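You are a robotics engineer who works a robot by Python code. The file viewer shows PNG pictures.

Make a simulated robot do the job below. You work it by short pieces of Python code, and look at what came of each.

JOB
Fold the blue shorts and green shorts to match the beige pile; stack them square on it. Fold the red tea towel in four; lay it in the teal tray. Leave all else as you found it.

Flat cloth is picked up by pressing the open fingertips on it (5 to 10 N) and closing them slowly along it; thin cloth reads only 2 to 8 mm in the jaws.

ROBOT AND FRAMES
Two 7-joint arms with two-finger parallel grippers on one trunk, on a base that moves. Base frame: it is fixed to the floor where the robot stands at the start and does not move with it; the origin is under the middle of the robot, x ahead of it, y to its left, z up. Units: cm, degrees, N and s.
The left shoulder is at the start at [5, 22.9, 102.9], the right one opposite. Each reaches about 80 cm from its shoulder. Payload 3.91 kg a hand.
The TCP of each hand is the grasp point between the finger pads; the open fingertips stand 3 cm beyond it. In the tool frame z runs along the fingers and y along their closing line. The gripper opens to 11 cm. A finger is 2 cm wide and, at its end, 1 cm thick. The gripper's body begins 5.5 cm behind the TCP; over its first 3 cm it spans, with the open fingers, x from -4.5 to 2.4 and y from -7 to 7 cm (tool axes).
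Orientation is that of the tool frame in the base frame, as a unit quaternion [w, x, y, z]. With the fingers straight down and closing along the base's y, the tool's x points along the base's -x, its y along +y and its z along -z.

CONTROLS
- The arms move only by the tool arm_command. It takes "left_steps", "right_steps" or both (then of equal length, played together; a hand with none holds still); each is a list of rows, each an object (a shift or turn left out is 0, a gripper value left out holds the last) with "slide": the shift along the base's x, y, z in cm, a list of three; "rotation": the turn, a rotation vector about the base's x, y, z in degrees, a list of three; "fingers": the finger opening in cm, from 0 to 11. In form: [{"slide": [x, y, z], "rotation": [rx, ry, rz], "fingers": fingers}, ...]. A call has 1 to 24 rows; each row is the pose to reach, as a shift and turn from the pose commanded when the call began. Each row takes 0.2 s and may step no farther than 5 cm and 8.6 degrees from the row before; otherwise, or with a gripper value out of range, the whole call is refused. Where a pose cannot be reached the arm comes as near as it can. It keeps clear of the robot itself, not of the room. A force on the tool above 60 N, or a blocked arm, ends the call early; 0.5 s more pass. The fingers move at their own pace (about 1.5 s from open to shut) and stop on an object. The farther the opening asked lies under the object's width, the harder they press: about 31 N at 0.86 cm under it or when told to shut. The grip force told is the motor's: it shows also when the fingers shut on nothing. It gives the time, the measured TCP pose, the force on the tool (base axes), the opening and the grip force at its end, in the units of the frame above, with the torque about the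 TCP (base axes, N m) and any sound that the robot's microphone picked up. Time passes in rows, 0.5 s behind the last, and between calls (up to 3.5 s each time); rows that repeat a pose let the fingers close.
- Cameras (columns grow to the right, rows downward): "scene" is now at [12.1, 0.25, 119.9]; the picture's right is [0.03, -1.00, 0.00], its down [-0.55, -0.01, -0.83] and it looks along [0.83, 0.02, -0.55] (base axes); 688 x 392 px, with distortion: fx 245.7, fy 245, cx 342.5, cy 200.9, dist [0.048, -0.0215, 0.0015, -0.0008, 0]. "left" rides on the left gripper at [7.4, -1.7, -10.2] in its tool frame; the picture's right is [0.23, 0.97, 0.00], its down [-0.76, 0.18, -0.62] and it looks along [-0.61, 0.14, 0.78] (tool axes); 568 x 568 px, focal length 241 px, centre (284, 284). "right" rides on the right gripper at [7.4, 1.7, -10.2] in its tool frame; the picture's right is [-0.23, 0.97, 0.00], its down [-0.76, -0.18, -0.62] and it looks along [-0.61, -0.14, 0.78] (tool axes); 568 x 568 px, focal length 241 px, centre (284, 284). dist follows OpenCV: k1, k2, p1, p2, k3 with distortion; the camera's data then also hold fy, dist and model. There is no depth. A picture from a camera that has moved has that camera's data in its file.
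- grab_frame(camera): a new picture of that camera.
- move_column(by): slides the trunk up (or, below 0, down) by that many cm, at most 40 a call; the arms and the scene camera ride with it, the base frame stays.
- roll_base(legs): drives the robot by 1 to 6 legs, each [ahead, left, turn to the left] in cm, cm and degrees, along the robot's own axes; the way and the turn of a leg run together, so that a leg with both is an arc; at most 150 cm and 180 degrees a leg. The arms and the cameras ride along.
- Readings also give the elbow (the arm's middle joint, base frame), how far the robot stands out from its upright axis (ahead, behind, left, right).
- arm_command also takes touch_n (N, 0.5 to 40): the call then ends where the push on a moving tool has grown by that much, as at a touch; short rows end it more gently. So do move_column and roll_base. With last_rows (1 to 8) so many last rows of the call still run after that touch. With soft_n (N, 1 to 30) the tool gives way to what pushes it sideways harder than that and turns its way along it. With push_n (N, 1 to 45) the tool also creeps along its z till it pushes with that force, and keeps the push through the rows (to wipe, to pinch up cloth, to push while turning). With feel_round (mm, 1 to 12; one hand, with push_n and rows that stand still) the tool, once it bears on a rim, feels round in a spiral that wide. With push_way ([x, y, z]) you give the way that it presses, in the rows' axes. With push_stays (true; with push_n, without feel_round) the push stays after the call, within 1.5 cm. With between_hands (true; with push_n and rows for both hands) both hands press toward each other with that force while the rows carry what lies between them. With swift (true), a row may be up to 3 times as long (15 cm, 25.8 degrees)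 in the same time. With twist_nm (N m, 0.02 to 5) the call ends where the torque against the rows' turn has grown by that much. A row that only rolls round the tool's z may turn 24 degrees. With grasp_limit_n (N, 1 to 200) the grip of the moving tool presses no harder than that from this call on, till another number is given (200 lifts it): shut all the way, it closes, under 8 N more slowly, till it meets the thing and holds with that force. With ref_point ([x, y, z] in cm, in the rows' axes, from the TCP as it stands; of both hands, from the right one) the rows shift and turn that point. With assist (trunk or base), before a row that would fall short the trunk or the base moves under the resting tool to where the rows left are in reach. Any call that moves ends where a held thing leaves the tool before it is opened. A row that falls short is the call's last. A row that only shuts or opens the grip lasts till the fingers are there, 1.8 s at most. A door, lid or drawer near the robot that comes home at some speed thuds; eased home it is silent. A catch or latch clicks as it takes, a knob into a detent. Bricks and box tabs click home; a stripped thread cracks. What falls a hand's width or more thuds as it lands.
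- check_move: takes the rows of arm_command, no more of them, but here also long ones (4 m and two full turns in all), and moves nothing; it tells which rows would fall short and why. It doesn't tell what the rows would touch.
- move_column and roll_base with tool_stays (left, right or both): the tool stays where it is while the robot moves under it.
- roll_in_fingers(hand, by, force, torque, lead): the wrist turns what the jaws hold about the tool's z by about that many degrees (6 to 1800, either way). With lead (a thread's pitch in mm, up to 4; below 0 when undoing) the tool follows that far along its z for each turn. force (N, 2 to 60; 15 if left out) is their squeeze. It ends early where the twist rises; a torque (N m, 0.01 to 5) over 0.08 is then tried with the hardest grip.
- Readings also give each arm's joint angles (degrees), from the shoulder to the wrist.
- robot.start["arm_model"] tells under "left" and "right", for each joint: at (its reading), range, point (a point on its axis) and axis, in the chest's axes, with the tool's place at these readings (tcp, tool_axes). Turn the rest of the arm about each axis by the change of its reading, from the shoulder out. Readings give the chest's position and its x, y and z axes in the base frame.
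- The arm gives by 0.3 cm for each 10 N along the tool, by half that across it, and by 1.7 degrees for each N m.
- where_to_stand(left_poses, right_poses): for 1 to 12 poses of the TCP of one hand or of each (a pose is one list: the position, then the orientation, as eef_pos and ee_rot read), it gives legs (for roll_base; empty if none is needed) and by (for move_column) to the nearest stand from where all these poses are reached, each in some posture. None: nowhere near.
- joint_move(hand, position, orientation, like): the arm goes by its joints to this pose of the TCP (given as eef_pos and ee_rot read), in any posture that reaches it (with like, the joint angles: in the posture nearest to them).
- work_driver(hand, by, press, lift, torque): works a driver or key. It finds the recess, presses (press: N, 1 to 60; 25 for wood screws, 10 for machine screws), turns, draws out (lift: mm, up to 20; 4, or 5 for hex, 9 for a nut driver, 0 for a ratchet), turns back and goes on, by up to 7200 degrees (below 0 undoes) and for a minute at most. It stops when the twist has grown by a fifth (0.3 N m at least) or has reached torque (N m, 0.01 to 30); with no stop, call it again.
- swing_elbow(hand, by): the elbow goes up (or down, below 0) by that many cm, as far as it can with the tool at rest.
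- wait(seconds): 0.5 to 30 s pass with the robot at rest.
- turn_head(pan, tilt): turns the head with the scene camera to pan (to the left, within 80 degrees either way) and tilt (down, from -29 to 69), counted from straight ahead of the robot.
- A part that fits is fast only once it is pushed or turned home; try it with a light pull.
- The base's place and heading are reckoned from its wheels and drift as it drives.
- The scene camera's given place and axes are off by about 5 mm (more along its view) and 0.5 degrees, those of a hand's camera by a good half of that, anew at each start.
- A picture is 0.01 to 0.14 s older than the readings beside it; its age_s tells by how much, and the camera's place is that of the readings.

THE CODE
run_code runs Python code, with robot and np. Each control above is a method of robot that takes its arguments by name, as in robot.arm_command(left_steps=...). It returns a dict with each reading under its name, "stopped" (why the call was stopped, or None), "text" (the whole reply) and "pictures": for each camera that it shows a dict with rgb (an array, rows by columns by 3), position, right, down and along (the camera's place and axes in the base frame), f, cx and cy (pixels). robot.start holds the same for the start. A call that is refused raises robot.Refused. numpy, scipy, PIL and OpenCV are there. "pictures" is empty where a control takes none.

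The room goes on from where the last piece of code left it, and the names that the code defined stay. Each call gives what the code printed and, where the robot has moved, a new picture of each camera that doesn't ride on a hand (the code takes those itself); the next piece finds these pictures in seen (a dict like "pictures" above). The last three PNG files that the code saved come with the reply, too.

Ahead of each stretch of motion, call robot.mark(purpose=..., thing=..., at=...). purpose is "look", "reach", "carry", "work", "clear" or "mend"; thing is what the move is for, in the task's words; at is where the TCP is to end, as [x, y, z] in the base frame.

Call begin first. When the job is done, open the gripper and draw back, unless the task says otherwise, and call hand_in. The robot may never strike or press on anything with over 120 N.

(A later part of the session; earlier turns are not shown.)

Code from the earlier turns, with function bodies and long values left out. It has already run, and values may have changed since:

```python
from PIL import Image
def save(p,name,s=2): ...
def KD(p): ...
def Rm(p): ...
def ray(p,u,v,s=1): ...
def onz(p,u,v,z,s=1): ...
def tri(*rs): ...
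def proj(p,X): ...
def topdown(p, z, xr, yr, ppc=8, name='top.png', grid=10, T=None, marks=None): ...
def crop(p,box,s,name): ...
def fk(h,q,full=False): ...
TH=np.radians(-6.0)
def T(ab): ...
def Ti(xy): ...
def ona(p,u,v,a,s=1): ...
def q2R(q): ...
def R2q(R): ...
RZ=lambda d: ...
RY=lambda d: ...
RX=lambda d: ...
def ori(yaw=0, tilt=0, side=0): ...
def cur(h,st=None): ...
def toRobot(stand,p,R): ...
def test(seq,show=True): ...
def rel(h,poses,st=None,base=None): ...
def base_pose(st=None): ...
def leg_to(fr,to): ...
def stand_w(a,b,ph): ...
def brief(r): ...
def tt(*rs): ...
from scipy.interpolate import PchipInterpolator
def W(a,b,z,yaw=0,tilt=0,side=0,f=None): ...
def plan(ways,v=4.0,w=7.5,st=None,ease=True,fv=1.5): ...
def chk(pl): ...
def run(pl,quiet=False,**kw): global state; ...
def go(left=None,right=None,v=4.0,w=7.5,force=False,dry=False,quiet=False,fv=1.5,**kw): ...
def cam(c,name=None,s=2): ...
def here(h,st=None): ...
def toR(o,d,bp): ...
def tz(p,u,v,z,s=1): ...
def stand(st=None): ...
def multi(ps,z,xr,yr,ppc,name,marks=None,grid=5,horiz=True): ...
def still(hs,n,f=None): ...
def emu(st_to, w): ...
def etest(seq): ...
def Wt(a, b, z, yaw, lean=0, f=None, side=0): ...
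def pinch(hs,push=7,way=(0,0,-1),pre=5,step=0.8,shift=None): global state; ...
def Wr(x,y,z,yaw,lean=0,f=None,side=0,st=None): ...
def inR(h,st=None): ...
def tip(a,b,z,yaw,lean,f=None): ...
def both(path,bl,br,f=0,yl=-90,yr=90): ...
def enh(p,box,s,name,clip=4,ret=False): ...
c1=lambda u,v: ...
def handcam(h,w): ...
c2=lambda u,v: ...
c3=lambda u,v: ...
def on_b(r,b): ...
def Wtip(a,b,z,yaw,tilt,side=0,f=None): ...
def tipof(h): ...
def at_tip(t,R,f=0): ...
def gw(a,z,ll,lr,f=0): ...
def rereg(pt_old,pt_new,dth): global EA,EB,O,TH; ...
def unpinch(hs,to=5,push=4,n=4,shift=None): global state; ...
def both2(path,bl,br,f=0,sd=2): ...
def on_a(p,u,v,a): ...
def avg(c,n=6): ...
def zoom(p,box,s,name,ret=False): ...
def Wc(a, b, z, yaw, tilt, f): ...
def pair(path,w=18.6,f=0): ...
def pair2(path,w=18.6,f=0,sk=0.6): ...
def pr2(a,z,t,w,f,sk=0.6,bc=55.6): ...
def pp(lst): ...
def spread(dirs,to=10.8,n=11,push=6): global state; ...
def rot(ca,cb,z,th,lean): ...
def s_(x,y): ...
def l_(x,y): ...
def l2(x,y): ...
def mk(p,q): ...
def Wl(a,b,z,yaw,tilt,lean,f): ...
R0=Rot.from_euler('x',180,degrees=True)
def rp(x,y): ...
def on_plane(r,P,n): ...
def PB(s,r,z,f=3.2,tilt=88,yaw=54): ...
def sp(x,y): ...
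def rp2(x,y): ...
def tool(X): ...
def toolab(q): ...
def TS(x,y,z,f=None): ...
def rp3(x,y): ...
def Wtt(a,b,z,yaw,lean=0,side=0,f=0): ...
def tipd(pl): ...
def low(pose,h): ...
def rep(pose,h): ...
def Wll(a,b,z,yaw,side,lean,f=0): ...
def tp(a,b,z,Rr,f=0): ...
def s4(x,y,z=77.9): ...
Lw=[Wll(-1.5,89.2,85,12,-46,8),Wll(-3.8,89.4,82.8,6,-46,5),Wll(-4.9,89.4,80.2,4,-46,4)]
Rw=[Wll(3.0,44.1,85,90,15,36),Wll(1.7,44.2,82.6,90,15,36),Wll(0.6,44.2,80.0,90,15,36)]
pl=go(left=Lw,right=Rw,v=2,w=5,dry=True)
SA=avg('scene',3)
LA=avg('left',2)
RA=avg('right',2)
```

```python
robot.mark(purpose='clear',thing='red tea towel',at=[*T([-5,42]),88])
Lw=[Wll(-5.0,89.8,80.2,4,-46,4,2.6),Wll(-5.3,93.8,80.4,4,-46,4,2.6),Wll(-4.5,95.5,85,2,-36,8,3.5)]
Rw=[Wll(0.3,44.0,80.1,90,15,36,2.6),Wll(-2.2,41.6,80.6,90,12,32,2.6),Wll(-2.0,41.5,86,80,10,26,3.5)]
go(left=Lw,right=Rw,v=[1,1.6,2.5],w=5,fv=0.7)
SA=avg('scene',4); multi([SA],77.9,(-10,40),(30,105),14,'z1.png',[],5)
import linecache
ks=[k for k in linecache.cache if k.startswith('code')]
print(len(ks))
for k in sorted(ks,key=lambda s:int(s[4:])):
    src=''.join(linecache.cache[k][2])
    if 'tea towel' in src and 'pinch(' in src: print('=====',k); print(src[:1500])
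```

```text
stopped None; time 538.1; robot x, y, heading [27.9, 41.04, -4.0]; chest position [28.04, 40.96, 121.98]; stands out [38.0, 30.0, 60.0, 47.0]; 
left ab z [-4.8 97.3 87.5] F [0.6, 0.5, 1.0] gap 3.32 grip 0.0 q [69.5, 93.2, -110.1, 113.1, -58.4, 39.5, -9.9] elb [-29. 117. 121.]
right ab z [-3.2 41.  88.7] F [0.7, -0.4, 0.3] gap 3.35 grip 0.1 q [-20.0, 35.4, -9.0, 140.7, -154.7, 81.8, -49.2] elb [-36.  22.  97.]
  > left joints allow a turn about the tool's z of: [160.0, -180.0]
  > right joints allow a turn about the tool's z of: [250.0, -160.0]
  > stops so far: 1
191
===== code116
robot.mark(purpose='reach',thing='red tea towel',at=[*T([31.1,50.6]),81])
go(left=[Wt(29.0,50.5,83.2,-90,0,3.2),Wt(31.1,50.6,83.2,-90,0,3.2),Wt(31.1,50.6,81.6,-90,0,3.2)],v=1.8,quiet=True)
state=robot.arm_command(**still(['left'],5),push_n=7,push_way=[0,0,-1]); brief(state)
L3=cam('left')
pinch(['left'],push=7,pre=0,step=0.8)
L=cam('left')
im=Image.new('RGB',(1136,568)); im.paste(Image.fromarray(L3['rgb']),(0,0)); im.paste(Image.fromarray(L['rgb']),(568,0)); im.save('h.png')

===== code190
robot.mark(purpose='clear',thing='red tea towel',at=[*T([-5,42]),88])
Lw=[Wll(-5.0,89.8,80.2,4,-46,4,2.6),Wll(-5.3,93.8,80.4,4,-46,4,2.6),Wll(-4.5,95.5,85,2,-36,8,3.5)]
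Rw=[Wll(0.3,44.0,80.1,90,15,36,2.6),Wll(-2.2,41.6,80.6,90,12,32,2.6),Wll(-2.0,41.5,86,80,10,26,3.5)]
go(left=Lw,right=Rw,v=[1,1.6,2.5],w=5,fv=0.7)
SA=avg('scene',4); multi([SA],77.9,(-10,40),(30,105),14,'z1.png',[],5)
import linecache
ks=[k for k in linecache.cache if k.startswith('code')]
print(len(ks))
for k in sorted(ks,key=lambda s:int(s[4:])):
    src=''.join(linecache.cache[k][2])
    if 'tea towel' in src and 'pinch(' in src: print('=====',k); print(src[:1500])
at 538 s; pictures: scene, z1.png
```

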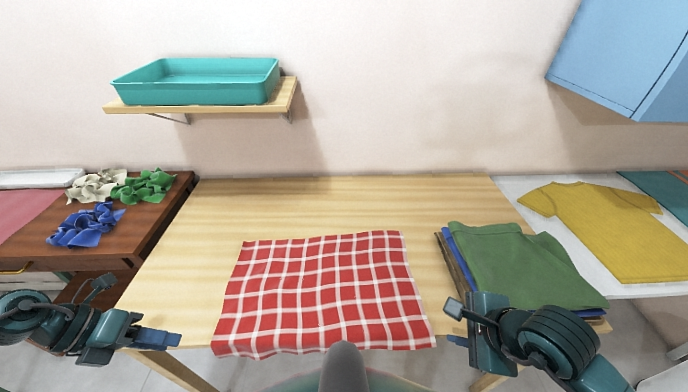

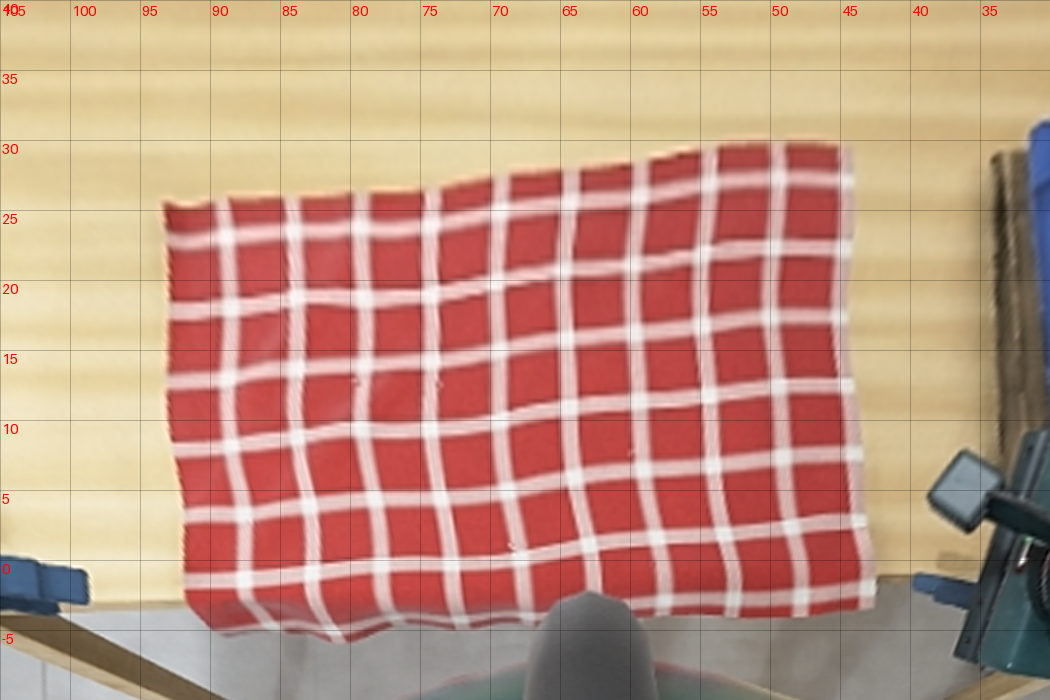

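```python
Lh=[Wt(6,86,92,0,8,5,-18),Wt(17,73,89,3,8,5,-4),Wt(21.8,68.7,85.5,4,8,5)]
Rh=[Wt(-0.5,50,90,45,12,5,4),Wt(0.6,63,88,12,3,5),Wt(0.9,67.4,85.5,4,0,5)]
def duo(ca,cb,z,rot,w,lean=0,f=0,tl=0,tr=0):
    # tips of both hands on a line through (ca,cb); rot=0: left far; rot=90: left on the left
    d=np.array([np.cos(np.radians(rot)),np.sin(np.radians(rot))]); out=[]
    for s,t in((1,tl),(-1,tr)):
        Rr=RZ(np.degrees(TH))*RZ(rot)*RX(-lean)*RY(-t)*R0; q=np.array([ca,cb])+s*w/2*d
        out.append(tp(q[0],q[1],z,Rr,f))
    return out
def duos(L): return dict(left=[x[0] for x in L],right=[x[1] for x in L])
print(duo(0,0,0,90,20,30)[0][1].apply([0,0,1]))
P=[duo(11.35,68.05,78,3.6,21,0,5,8),duo(11.4,68,90,3.6,21,0,0,8),duo(13,67,104,10,21,0,0,8),duo(21,64,106,50,21,10,0,5),duo(30,63,105,90,21,22,0,0),duo(17,63,91,90,21,32,0),duo(4,63,80,90,21,38,0)]
D=duos(P)
pl=go(left=Lh+D['left'],right=Rh+D['right'],v=4,w=8,dry=True)
```

```text
[ 0.49878203 -0.03487824 -0.8660254 ]
CHECK 43 left hand would fall short: row 23, 24 (row 23: joint 5, 7 at its end (1 is at the shoulder); short by 2.0 cm and 1.0 degrees; another posture of the arm reaches the last pose; with assist the robot looks for a place from which the rows are in reach)
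at 538 s; pictures: scene
```

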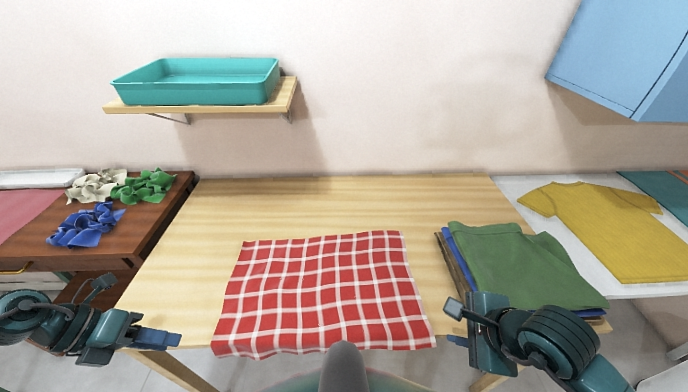

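```python
def test(P,pre=(Lh,Rh)):
    D=duos(P); pl=plan({'left':pre[0]+D['left'],'right':pre[1]+D['right']},4,8); return chk(pl)[:260]
base=[duo(11.35,68.05,78,3.6,21,0,5,8),duo(11.4,68,90,3.6,21,0,0,8),duo(13,67,104,10,21,0,0,8)]
for rot,ae,le in [(90,7,33),(90,9,33),(80,6,35),(70,7,35),(60,8,35),(90,4,28)]:
    n=np.array([np.sin(np.radians(rot)),-np.cos(np.radians(rot))]); e=np.array([ae,66 if rot<90 else 63])
    P=base+[duo(21,64,106,rot*0.6,21,10,0,5),duo(*(e+26*n),105,rot,21,22),duo(*(e+13*n),91,rot,21,30),duo(*e,80,rot,21,le)]
    print(rot,ae,le,test(P))
```

```text
90 7 33 left hand would fall short: row 24 (row 24: joint 5, 7 at its end (1 is at the shoulder); short by 2.1 cm and 1.0 degrees; another posture of the arm reaches the last pose; with assist the robot looks for a place from which the rows are in reach)
90 9 33 left hand would fall short: row 24 (row 24: joint 5, 7 at its end (1 is at the shoulder); short by 1.0 cm and 1.0 degrees; another posture of the arm reaches the last pose; with assist the robot looks for a place from which the rows are in reach)
80 6 35 left hand would fall short: row 24 (row 24: joint 5, 7 at its end (1 is at the shoulder); short by 1.1 cm and 1.0 degrees; another posture of the arm reaches the last pose; with assist the robot looks for a place from which the rows are in reach)
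70 7 35 every row is in reach
60 8 35 every row is in reach
90 4 28 every row is in reach
at 538 s; pictures: scene
```

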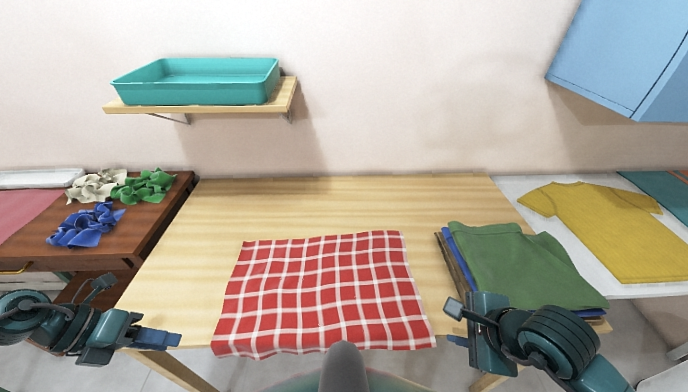

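```python
robot.mark(purpose='reach',thing='red tea towel',at=[*T([21.8,68.7]),81])
Lh=[Wt(6,86,92,0,8,5,-18),Wt(17,73,89,3,8,5,-4),Wc(21.8,68.7,85,4,6,5)]
Rh=[Wt(-0.5,50,90,45,12,5,4),Wt(0.6,63,88,12,3,5),Wt(0.9,67.4,85,4,0,5)]
go(left=Lh,right=Rh,v=4,w=8)
LA=avg('left',3); RA=avg('right',3); SA=avg('scene',2)
multi([LA],77.9,(10,34),(54,84),30,'z1.png',[tipof('left')[:2]],1)
multi([RA],77.9,(-8,14),(53,83),30,'z2.png',[tipof('right')[:2]],1)
print(tipof('left'),tipof('right'))
```

```text
stopped None; time 541.4; robot x, y, heading [27.9, 41.04, -4.0]; chest position [28.04, 40.97, 121.99]; stands out [64.0, 30.0, 34.0, 30.0]; 
left ab z [21.4 68.6 84.9] F [0.4, 0.5, 0.9] gap 5.08 grip 0.1 q [78.3, 10.1, -107.1, 60.5, -96.1, 64.4, 58.4] elb [  1.  89. 115.]
right ab z [ 0.9 67.4 85. ] F [0.5, -0.3, 0.1] gap 4.99 grip 0.1 q [37.2, 3.5, -66.2, 94.3, -143.8, 105.1, 67.4] elb [-10.  40.  98.]
  > left joints allow a turn about the tool's z of: [230.0, -110.0]
  > right joints allow a turn about the tool's z of: [120.0, -260.0]
  > stops so far: 1
[21.74543425 68.62804153 81.90504631] [ 0.896574   67.40298706 81.970012  ]
at 541 s; pictures: scene, z1.png, z2.png
```

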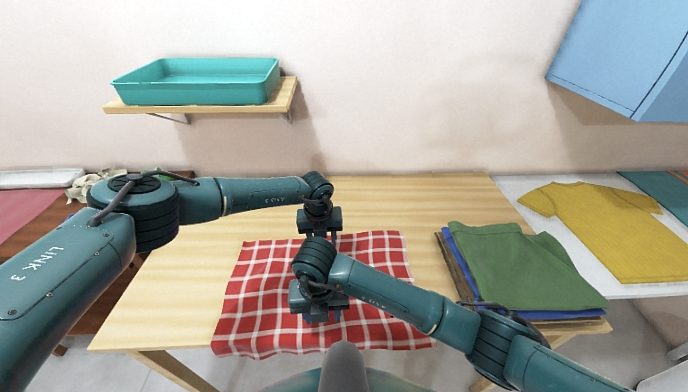

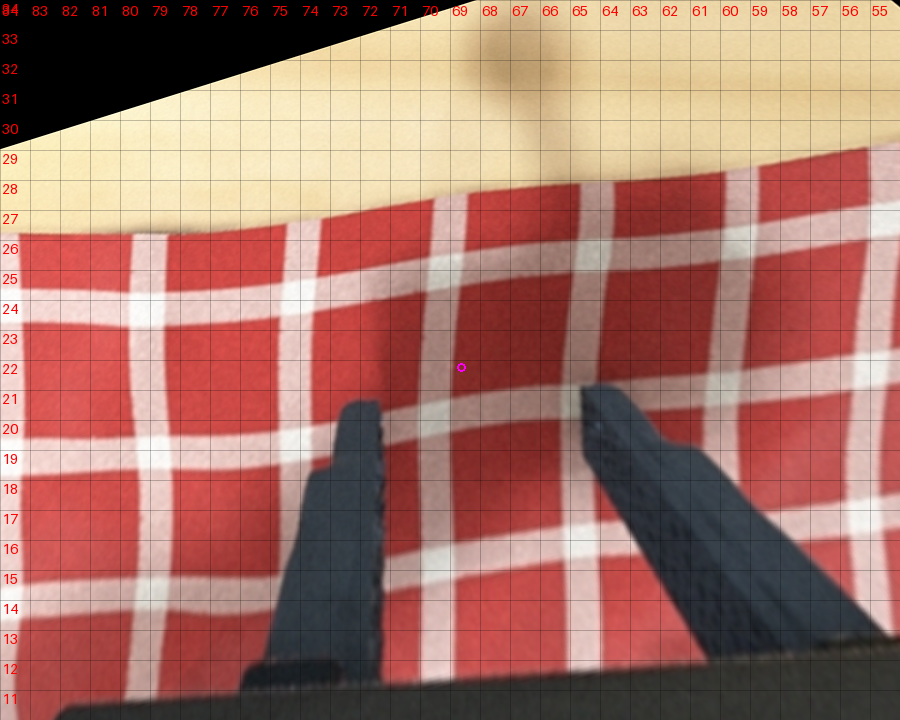

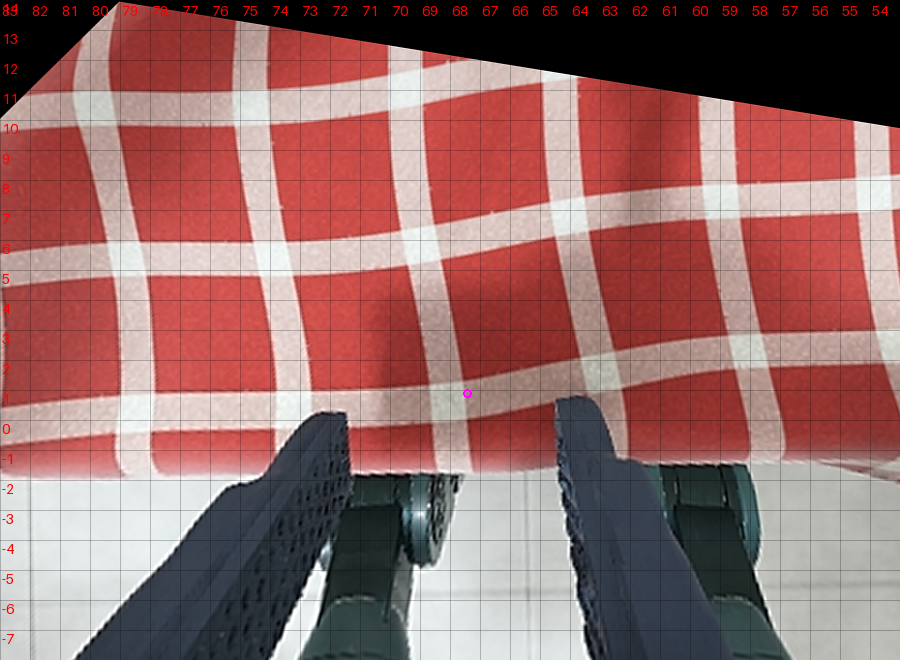

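```python
go(left=[Wc(21.9,68.72,81.6,6,5,5)],right=[Wt(0.9,67.35,81.6,6,0,5)],v=2,quiet=True)
state=robot.arm_command(**still(['left','right'],6),push_n=8,push_way=[0,0,-1]); brief(state)
robot.mark(purpose='work',thing='red tea towel',at=[*T([21.8,68.7]),81])
pinch(['left','right'],push=8,pre=0,step=0.5)
LA=cam('left'); RA=cam('right')
im=Image.new('RGB',(1136,568)); im.paste(Image.fromarray(LA['rgb']),(0,0)); im.paste(Image.fromarray(RA['rgb']),(568,0)); im.save('h.png')
print(tipof('left'),tipof('right'))
```

```text
stopped None; time 543.8; robot x, y, heading [27.9, 41.04, -4.0]; chest position [27.95, 40.94, 122.08]; stands out [65.0, 30.0, 32.0, 30.0]; 
left ab z [21.6 68.6 80.9] F [-0.4, 1.2, 9.5] gap 4.96 grip 0.1 q [73.5, 6.3, -107.8, 51.8, -96.5, 61.9, 56.7] elb [  1.  87. 113.]
right ab z [ 0.8 67.3 81. ] F [0.8, -2.0, 7.0] gap 4.99 grip 0.1 q [38.8, 5.6, -72.8, 89.6, -141.4, 95.7, 66.8] elb [-9. 39. 98.]
  > left joints allow a turn about the tool's z of: [220.0, -110.0]
  > right joints allow a turn about the tool's z of: [120.0, -260.0]
  > stops so far: 1
stopped None; time 551.9; robot x, y, heading [27.9, 41.04, -4.0]; chest position [27.95, 40.96, 122.07]; stands out [65.0, 30.0, 32.0, 30.0]; 
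left ab z [21.7 68.7 81. ] F [-1.3, 1.8, 9.2] gap 0.22 grip 31.1 q [73.4, 6.3, -107.6, 51.6, -96.4, 61.9, 56.5] elb [  0.  87. 113.]
right ab z [ 0.8 67.4 81. ] F [1.1, -0.2, 7.5] gap 0.62 grip 3.3 q [38.9, 5.4, -72.8, 89.4, -141.2, 95.8, 67.2] elb [-9. 39. 98.]
  > left joints allow a turn about the tool's z of: [220.0, -120.0]
  > right joints allow a turn about the tool's z of: [120.0, -260.0]
  > stops so far: 1
[21.9528981  68.75403272 77.97274427] [ 0.85262793 67.45413186 78.01005999]
at 552 s; pictures: scene, h.png
```

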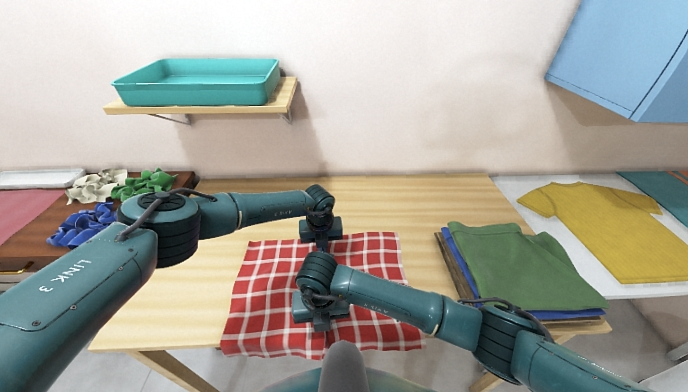

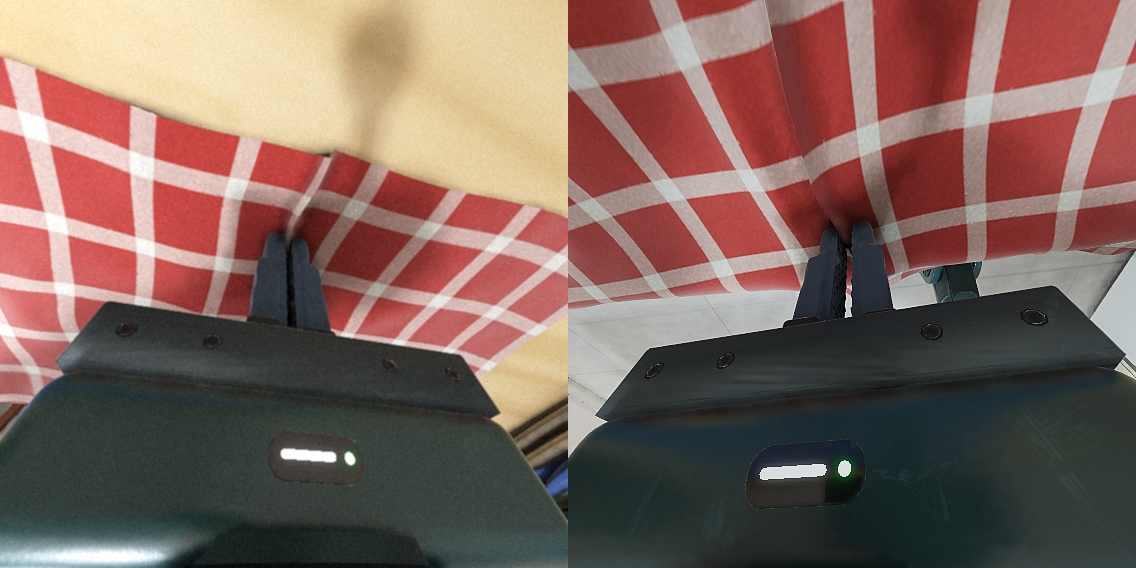

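```python
g=robot.grab_frame(camera='right'); print([k for k in g.keys()])
print(g['text'][:900])
LA=avg('left',3); RA=avg('right',3)
multi([LA],77.9,(14,30),(58,80),40,'z1.png',[tipof('left')[:2]],1)
multi([RA],77.9,(-4,12),(57,79),40,'z2.png',[tipof('right')[:2]],1)
```

```text
['stopped', 'text', 'taken', 'pictures']
taken
at 552 s; pictures: z1.png, z2.png
```

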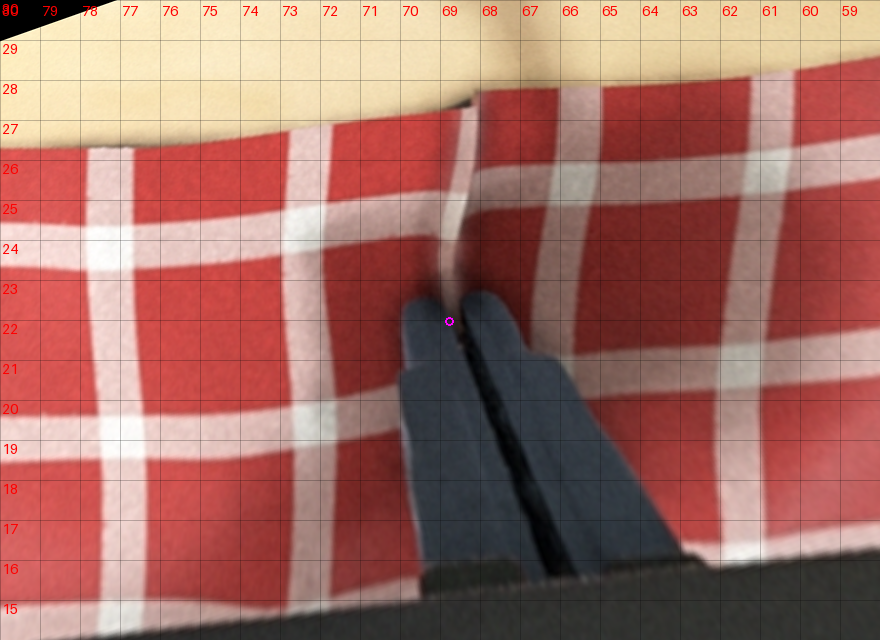

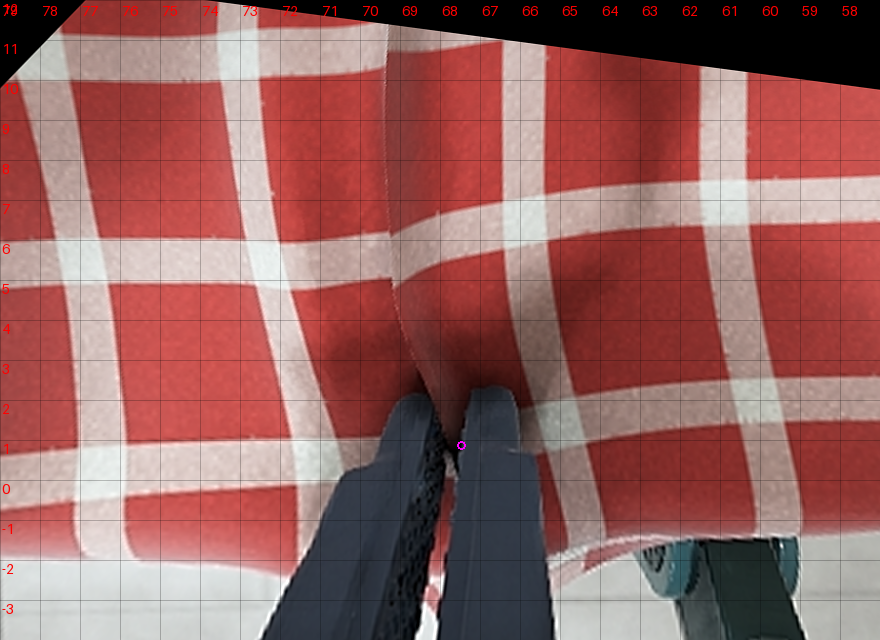

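```python
state=robot.wait(seconds=0.5); brief(state)
```

```text
stopped None; time 552.4; robot x, y, heading [27.9, 41.04, -4.0]; chest position [27.96, 40.96, 122.07]; stands out [65.0, 30.0, 32.0, 30.0]; 
left ab z [21.7 68.7 81. ] F [-0.8, 1.9, 8.8] gap 0.22 grip 31.1 q [73.4, 6.3, -107.6, 51.6, -96.4, 62.0, 56.5] elb [  0.  87. 113.]
right ab z [ 0.8 67.4 81. ] F [1.1, 0.1, 6.0] gap 0.62 grip 3.9 q [38.9, 5.4, -72.8, 89.4, -141.2, 95.8, 67.2] elb [-9. 39. 98.]
  > stops so far: 1
at 552 s; pictures: scene
```

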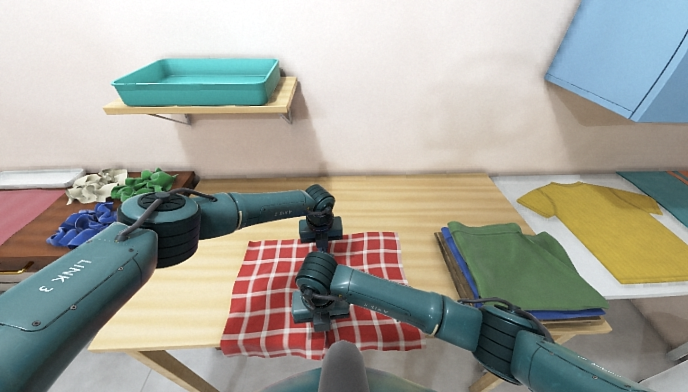

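```python
state=robot.arm_command(right_steps=[dict(slide=[0,0,0],fingers=0)]*2); brief(state); print(state['text'][:1500])
```

```text
stopped None; time 552.9; robot x, y, heading [27.9, 41.04, -4.0]; chest position [27.96, 40.96, 122.07]; stands out [65.0, 30.0, 32.0, 30.0]; 
left ab z [21.7 68.7 81. ] F [-0.8, 1.8, 8.8] gap 0.22 grip 30.6 q [73.4, 6.3, -107.6, 51.5, -96.4, 62.0, 56.5] elb [  0.  87. 113.]
right ab z [ 0.8 67.4 81. ] F [0.9, 0.1, 6.0] gap 0.62 grip 3.6 q [38.9, 5.4, -72.8, 89.4, -141.2, 95.8, 67.2] elb [-9. 39. 98.]
  > right joints allow a turn about the tool's z of: [120.0, -260.0]
  > stops so far: 1
time: 552.9
left_eef_pos: [84.08, 42.8, 80.96]
left_ee_rot: [-0.003, 0.999, 0.018, 0.046]
left_contact_force: [-0.8, 1.8, 8.8]
left_mean force: [-0.84, 1.85, 8.79]
left_moment: [-0.03, 0.1, -0.02]
left_finger_gap: 0.22
left_grasp_force: 30.6
left_joint angles: [73.4, 6.3, -107.6, 51.5, -96.4, 62.0, 56.5]
left_elbow: [64.19, 62.9, 112.72]
right_eef_pos: [63.21, 42.98, 81.01]
right_ee_rot: [-0.003, 1.0, 0.015, 0.001]
right_contact_force: [0.9, 0.1, 6.0]
right_mean force: [0.97, 0.06, 6.13]
right_moment: [0.07, 0.02, -0.01]
right_finger_gap: 0.62
right_grasp_force: 3.6
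right_joint angles: [38.9, 5.4, -72.8, 89.4, -141.2, 95.8, 67.2]
right_elbow: [51.3, 15.31, 98.29]
right joints allow a turn about the tool's z of: [120.0, -260.0]
trunk travel left (down, up): [-44.0, 6.3]
robot x, y, heading: [27.9, 41.04, -4.0]
stands out: [65.0, 30.0, 32.0, 30.0]
chest position: [27.96, 40.96, 122.07]
chest axes: [[0.9975, -0.0701, 0.0011], [0.0701, 0.9975, 0.0], [-0.0011, 0.0001, 1.0]]
head pan, tilt: [0.0, 42.1]
stops so far: 1
at 553 s; pictures: scene
```

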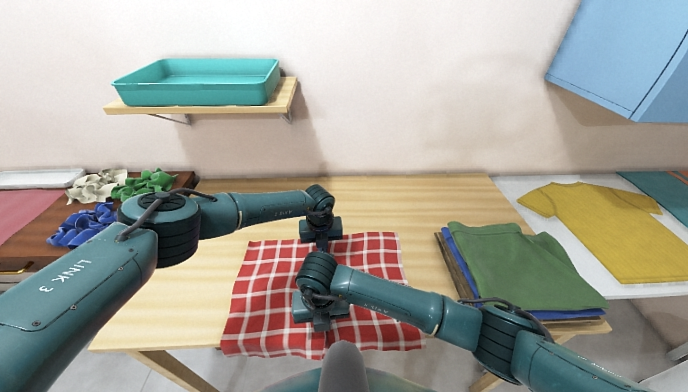

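```python
robot.mark(purpose='mend',thing='red tea towel',at=[*T([0.8,67.4]),81])
state=robot.arm_command(right_steps=[dict(slide=[0,0,0],fingers=f) for f in (1.2,0,0)],push_n=7,push_way=[0,0,-1],grasp_limit_n=200); brief(state)
RA=avg('right',2)
multi([RA],77.9,(-4,12),(57,79),40,'z2.png',[tipof('right')[:2]],1)
```

```text
stopped None; time 555.0; robot x, y, heading [27.9, 41.04, -4.0]; chest position [27.95, 40.95, 122.07]; stands out [65.0, 30.0, 32.0, 30.0]; 
left ab z [21.7 68.7 81. ] F [-1.0, 1.7, 9.6] gap 0.22 grip 31.8 q [73.4, 6.3, -107.6, 51.5, -96.4, 62.0, 56.5] elb [  0.  87. 113.]
right ab z [ 0.9 67.4 81. ] F [1.1, 0.2, 5.0] gap 0.22 grip 30.7 q [38.9, 5.6, -72.9, 89.6, -141.3, 95.6, 67.0] elb [-9. 39. 98.]
  > right joints allow a turn about the tool's z of: [120.0, -260.0]
  > stops so far: 1
at 555 s; pictures: scene, z2.png
```

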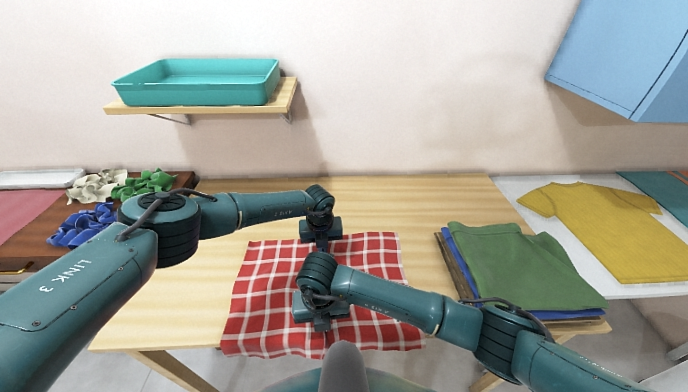

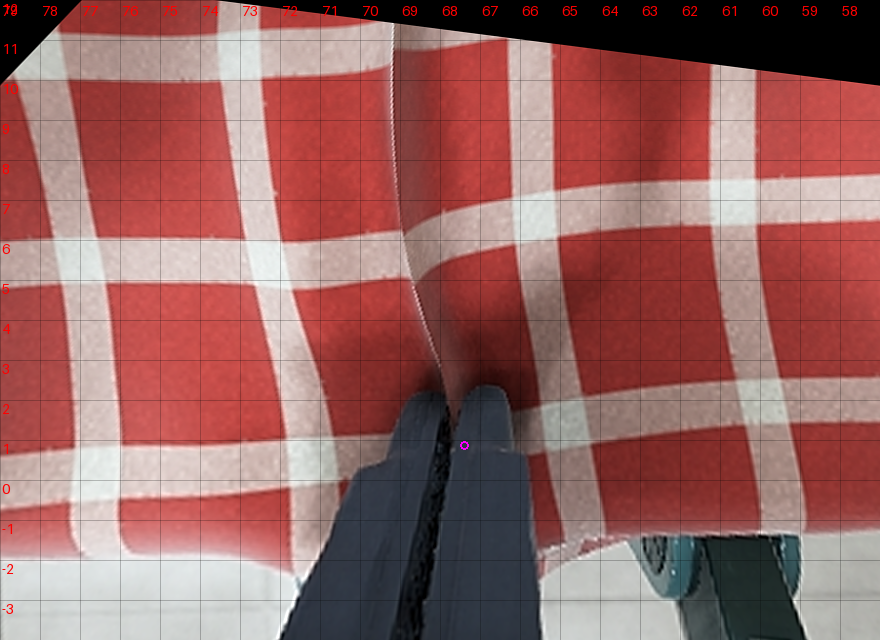

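```python
l,r=tipof('left'),tipof('right'); c=(l+r)/2; w=np.linalg.norm((l-r)[:2]); rot0=np.degrees(np.arctan2(*(l-r)[1::-1])); print(c,w,rot0)
def shelf_clear(pl):
    m=99
    for h in pl:
        for ps in pl[h]:
            p,Rr,_=ps; A=low(ps,h)
            Wp=np.array([p+Rr.apply([x,y,z]) for z in(-12,-16,-20,-24) for x,y in((5,0),(-5,0),(0,5),(0,-5))]+[p+Rr.apply([0,0,3])]); A=np.r_[A,[np.r_[Ti(x),x[2]] for x in Wp]]
            for lo,hi in(([35.3,75.3,112.5],[60,118,114.7]),([35.5,78.5,114],[60,114,121])):
                m=min(m,np.linalg.norm(np.maximum(0,np.maximum(np.array(lo)-A,A-np.array(hi))),axis=1).min())
    return round(m,1)
rot=72; n=np.array([np.sin(np.radians(rot)),-np.cos(np.radians(rot))]); e=np.array([7.5,62.5])
up=[duo(c[0],c[1],82,rot0+1,w,0,0,5),duo(c[0]+0.5,c[1],93,rot0+1,w,0,0,5),duo(13.5,67,103,10,w,1,0,5),duo(21,61,106,45,w,14,0,3),duo(*(e+25*n),104.5,rot,w,26)]
lay=[duo(*(e+19*n),98,rot,w,29),duo(*(e+10*n),89.5,rot,w,33),duo(*e,80,rot,w,36)]
pl=go(**duos(up+lay),v=3.5,w=7,dry=True); print(shelf_clear(pl),tipd(pl))
```

```text
[11.41326326 68.0677761  77.98643212] 21.123905964506747 3.7253836232881583
CHECK 29 every row is in reach
1.4 [21.1 21.1 21.1 21.1 21.1 21.1 21.2 21.1 20.9 20.6 20.5 20.6 21.  21.3
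 21.2 21.1 21.1 21.1 21.1 21.1 21.1 21.1 21.1 21.1 21.1 21.1 21.1 21.1
 21.1]
at 555 s; pictures: scene
```

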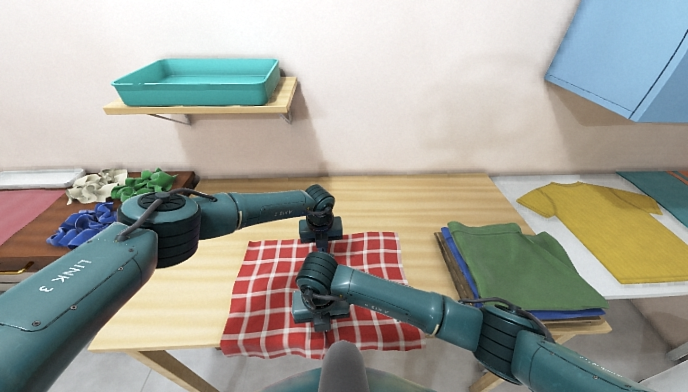

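```python
def dense(keys,w,k=4,f=0):
    K=np.array(keys,float); t=np.arange(len(K)); ts=np.linspace(0,len(K)-1,(len(K)-1)*k+1)[1:]
    Q=PchipInterpolator(t,K)(ts); return [duo(q[0],q[1],q[2],q[3],w,q[4],f,q[5],q[6] if len(q)>6 else 0) for q in Q]
for rot,e,le in [(78,(6,60),34),(76,(6.5,60),35),(80,(6,59.5),32)]:
    n=np.array([np.sin(np.radians(rot)),-np.cos(np.radians(rot))]); e=np.array(e)
    ku=[(c[0],c[1],78,rot0+1,0,5),(c[0]+0.3,c[1],91,rot0+1,0,5),(13,66,102.5,9,1,5),(19.5,58.5,105.5,45,17,3),(*(e+25*n),104.5,rot,30,0)]
    kl=[ku[-1],(*(e+19*n),98,rot,31,0),(*(e+10*n),89.5,rot,33,0),(*e,80,rot,le,0)]
    pl=plan(duos(dense(ku,w,3)+dense(kl,w,2)),3.5,7); print(rot,chk(pl)[:150],shelf_clear(pl),tipd(pl).min(),tipd(pl).max())
```

```text
78 every row is in reach 4.0 21.1 21.1
76 every row is in reach 4.0 21.1 21.1
80 every row is in reach 4.0 21.1 21.1
at 555 s; pictures: scene
```

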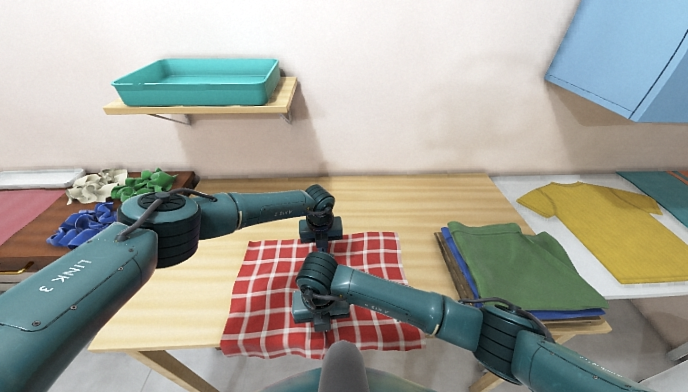

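```python
rot=78; e=np.array([6,60.]); n=np.array([np.sin(np.radians(rot)),-np.cos(np.radians(rot))])
ku=[(c[0],c[1],78,rot0+1,0,5),(c[0]+0.3,c[1],91,rot0+1,0,5),(13,66,102.5,9,1,5),(19.5,58.5,105.5,45,17,3),(*(e+25*n),104.5,rot,30,0)]
robot.mark(purpose='work',thing='red tea towel',at=[*T(e+25*n),107])
go(**duos(dense(ku,w,3)),v=2.8,w=6)
SA=avg('scene',3); zoom(SA,(240,110,480,270),5,'z3.png'); LA=cam('left'); RA=cam('right')
im=Image.new('RGB',(1136,568)); im.paste(Image.fromarray(LA['rgb']),(0,0)); im.paste(Image.fromarray(RA['rgb']),(568,0)); im.save('h.png')
```

```text
stopped None; time 560.2; robot x, y, heading [27.9, 41.04, -4.0]; chest position [28.04, 40.95, 121.9]; stands out [68.0, 30.0, 34.0, 45.0]; 
left ab z [ 31.1  65.5 106.7] F [0.1, -0.2, 1.0] gap 0.22 grip 31.3 q [96.7, 10.7, -99.8, 63.2, -101.3, 62.8, 135.4] elb [  2.  90. 125.]
right ab z [ 26.8  44.8 106.8] F [0.6, 0.5, 0.1] gap 0.22 grip 30.9 q [96.5, 33.9, -97.1, 86.8, -112.8, 75.0, -20.8] elb [ -2.  24. 125.]
  > left joints allow a turn about the tool's z of: [300.0, -40.0]
  > right joints allow a turn about the tool's z of: [220.0, -150.0]
  > stops so far: 1
at 561 s; pictures: scene, z3.png, h.png
```

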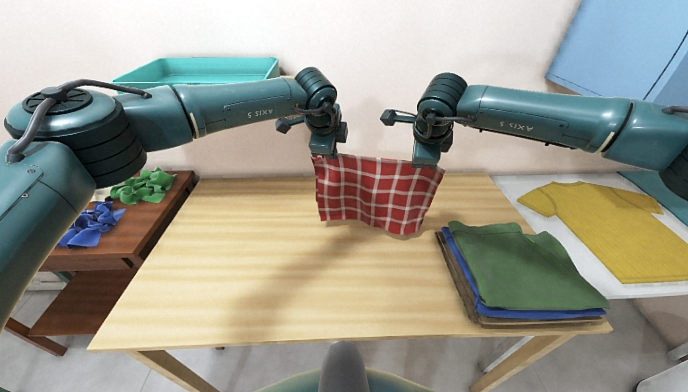

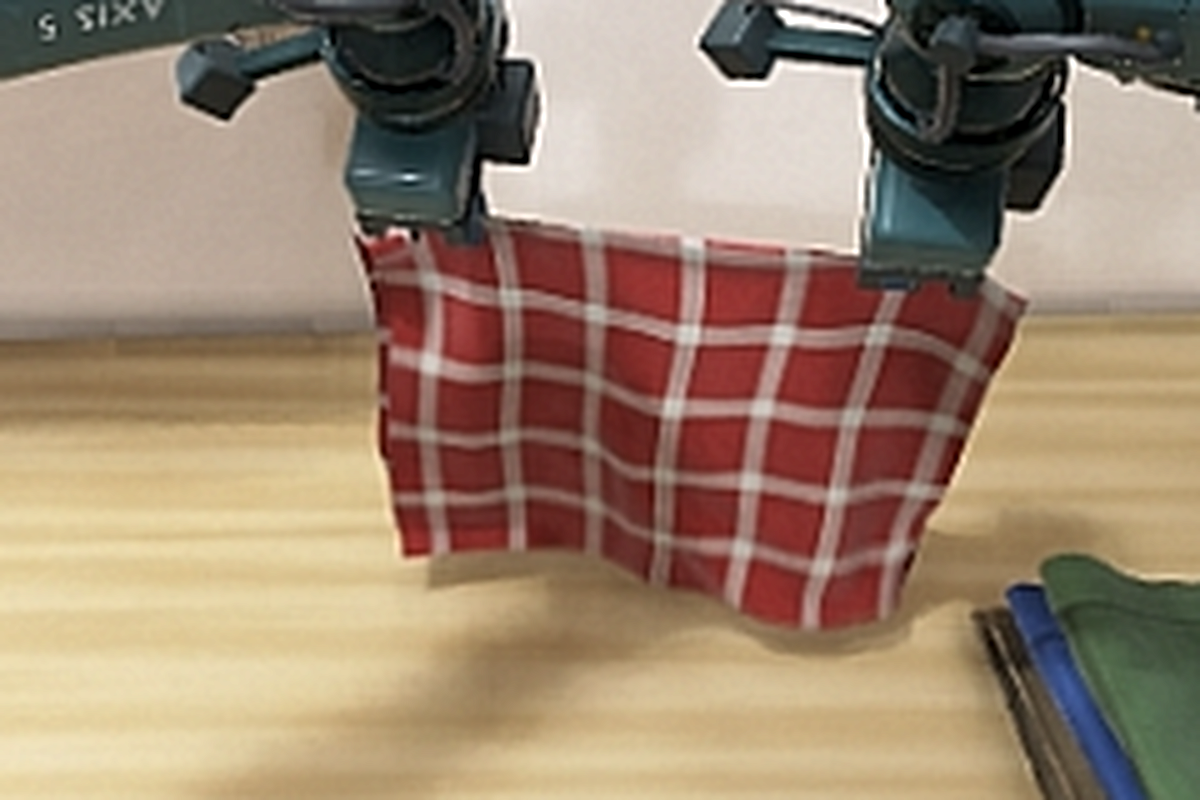

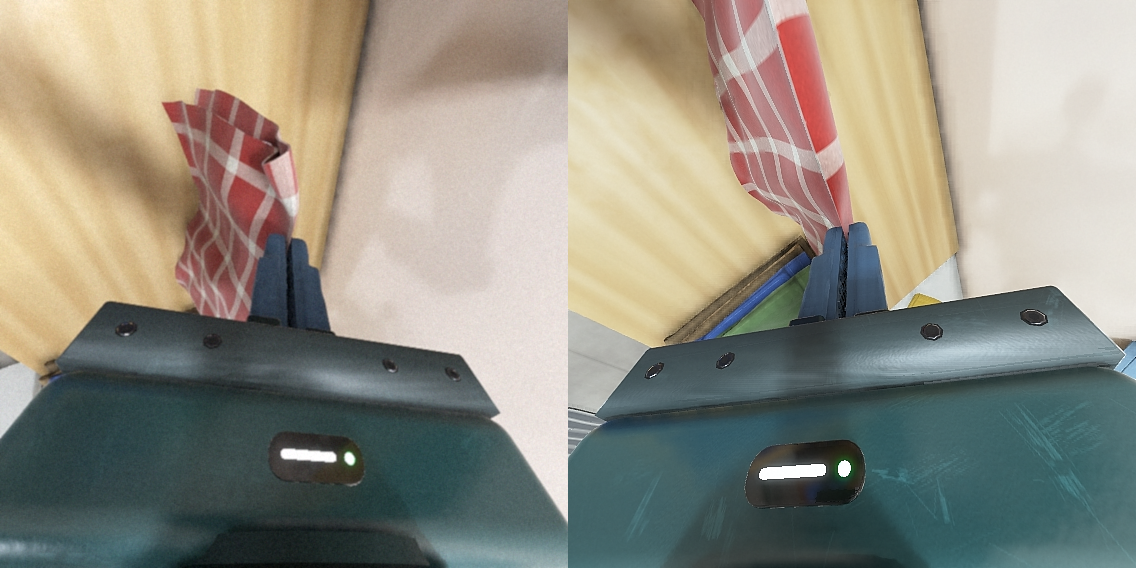

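```python
kl=[(*(e+25*n),104.5,rot,30,0),(*(e+26*n),101.4,rot,31,0),(*(e+20*n),98.2,rot,32,0),(*(e+11*n),90.8,rot,33,0),(*(e+2.5*n),83,rot,34,0)]
pl=plan(duos(dense(kl,w,2)),3,6); print(shelf_clear(pl))
robot.mark(purpose='work',thing='red tea towel',at=[*T(e),82.5])
go(**duos(dense(kl,w,2)),v=2.8,w=6)
SA=avg('scene',3); zoom(SA,(250,190,480,340),5,'z3.png'); LA=cam('left'); RA=cam('right')
im=Image.new('RGB',(1136,568)); im.paste(Image.fromarray(LA['rgb']),(0,0)); im.paste(Image.fromarray(RA['rgb']),(568,0)); im.save('h.png')
multi([SA],78.0,(-5,40),(30,85),16,'z1.png',[tipof('left')[:2],tipof('right')[:2]],5)
```

```text
4.7
stopped None; time 565.1; robot x, y, heading [27.9, 41.04, -4.0]; chest position [28.06, 40.95, 122.1]; stands out [46.0, 30.0, 44.0, 46.0]; 
left ab z [ 9.  70.1 85.5] F [-0.2, -1.1, 1.4] gap 0.22 grip 31.2 q [53.3, 33.6, -90.2, 112.5, -159.2, 72.9, 166.0] elb [ -7. 101. 106.]
right ab z [ 4.6 49.4 85.6] F [1.2, 1.5, 0.4] gap 0.22 grip 31.1 q [70.3, 35.2, -114.1, 121.6, -156.6, 83.3, 25.3] elb [ -5.  24. 112.]
  > left joints allow a turn about the tool's z of: [360.0, -20.0]
  > right joints allow a turn about the tool's z of: [160.0, -220.0]
  > stops so far: 1
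at 565 s; pictures: scene, z3.png, h.png, z1.png
```

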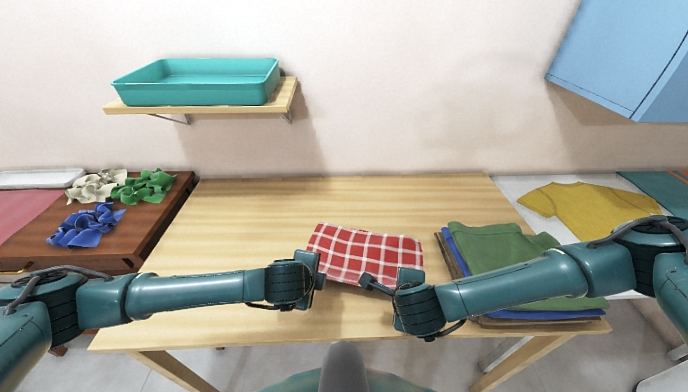

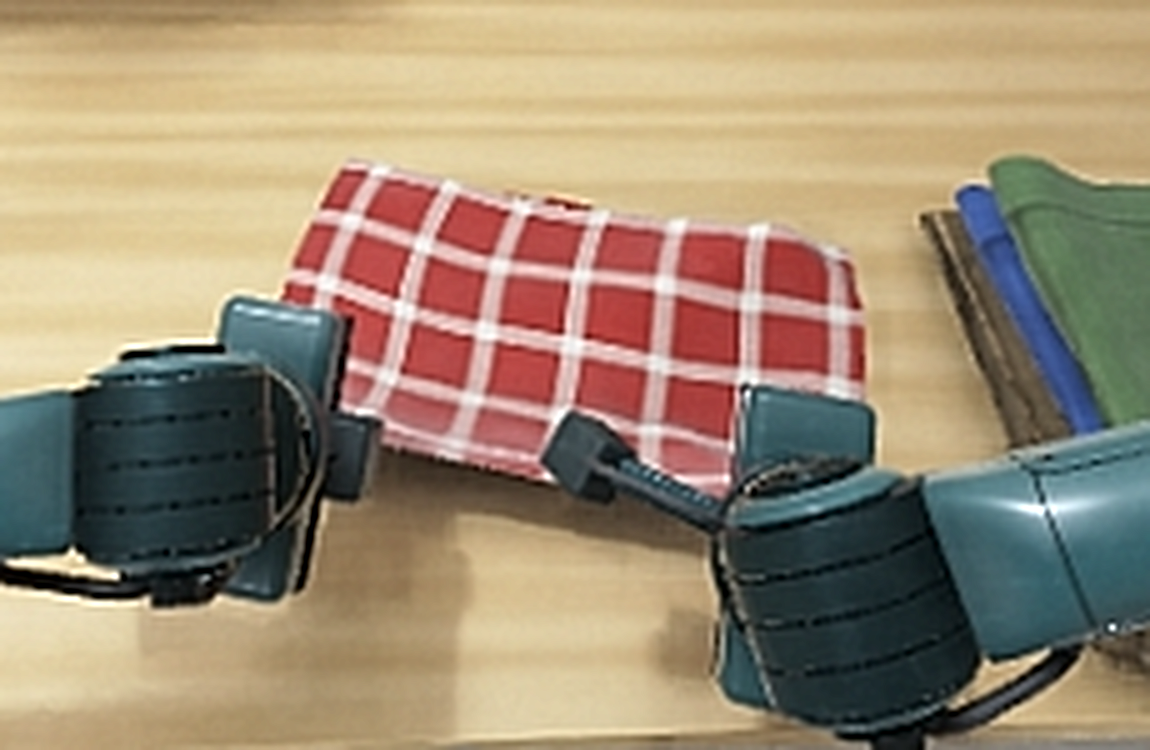

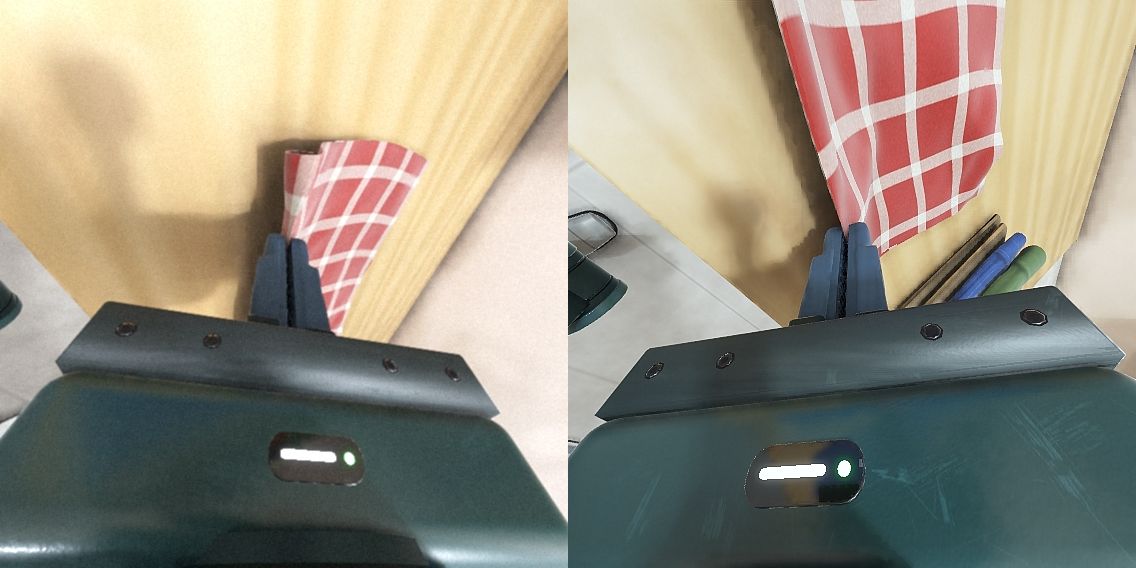

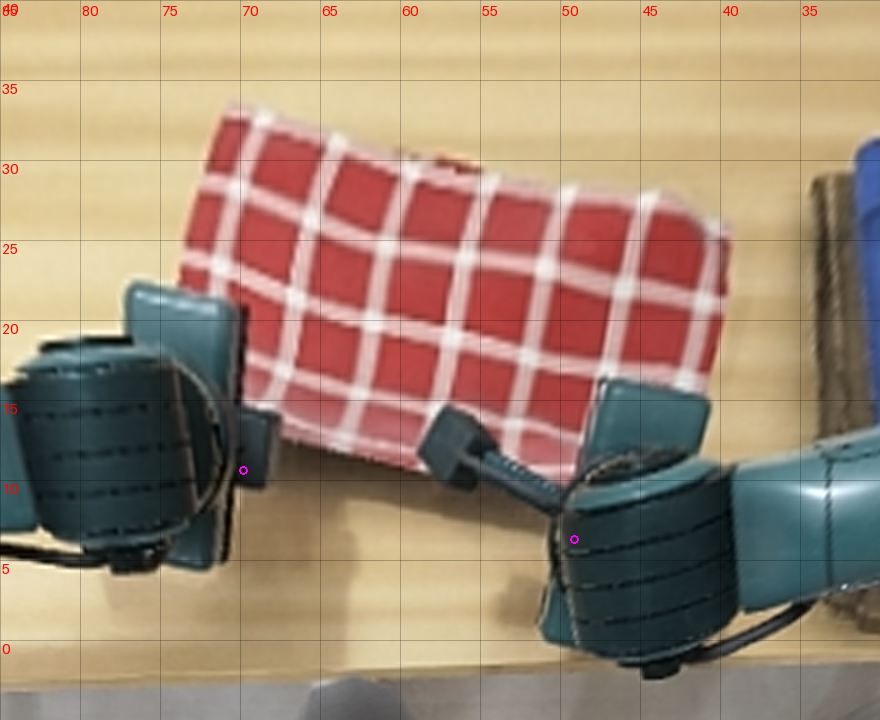

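```python
go(**duos([duo(*(e+0.6*n),79.9,rot,w,34,0)]),v=1.5,quiet=True)
robot.mark(purpose='clear',thing='red tea towel',at=[*T(e-3*n),88])
go(**duos([duo(*(e+0.4*n),80.0,rot,w,33,3),duo(*(e-2.2*n),80.2,rot,w,30,3),duo(*(e-4.2*n),81.5,rot,w,25,3),duo(*(e-4*n),87,rot-4,w+3,15,3.5)]),v=[1,1.5,1.8,2.5],w=6,fv=0.8)
SA=avg('scene',3); LA=avg('left',2); RA=avg('right',2)
im=Image.new('RGB',(1136,568)); im.paste(Image.fromarray(LA['rgb']),(0,0)); im.paste(Image.fromarray(RA['rgb']),(568,0)); im.save('h.png')
multi([SA],78.1,(-5,40),(30,85),18,'z1.png',[tipof('left')[:2],tipof('right')[:2]],5)
```

```text
stopped None; time 569.2; robot x, y, heading [27.9, 41.04, -4.0]; chest position [28.06, 40.94, 122.06]; stands out [44.0, 30.0, 46.0, 48.0]; 
left ab z [ 4.7 72.7 90. ] F [0.3, 0.6, 1.1] gap 3.44 grip 0.1 q [57.8, 37.9, -82.6, 119.7, -131.9, 84.5, 154.6] elb [ -7. 103. 109.]
right ab z [-1.9 49.4 89.9] F [0.4, -0.4, 0.1] gap 3.56 grip 0.0 q [72.5, 40.4, -104.5, 132.0, -131.5, 86.6, 23.1] elb [ -6.  21. 114.]
  > left joints allow a turn about the tool's z of: [360.0, -50.0]
  > right joints allow a turn about the tool's z of: [190.0, -220.0]
  > stops so far: 1
at 569 s; pictures: scene, h.png, z1.png
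```

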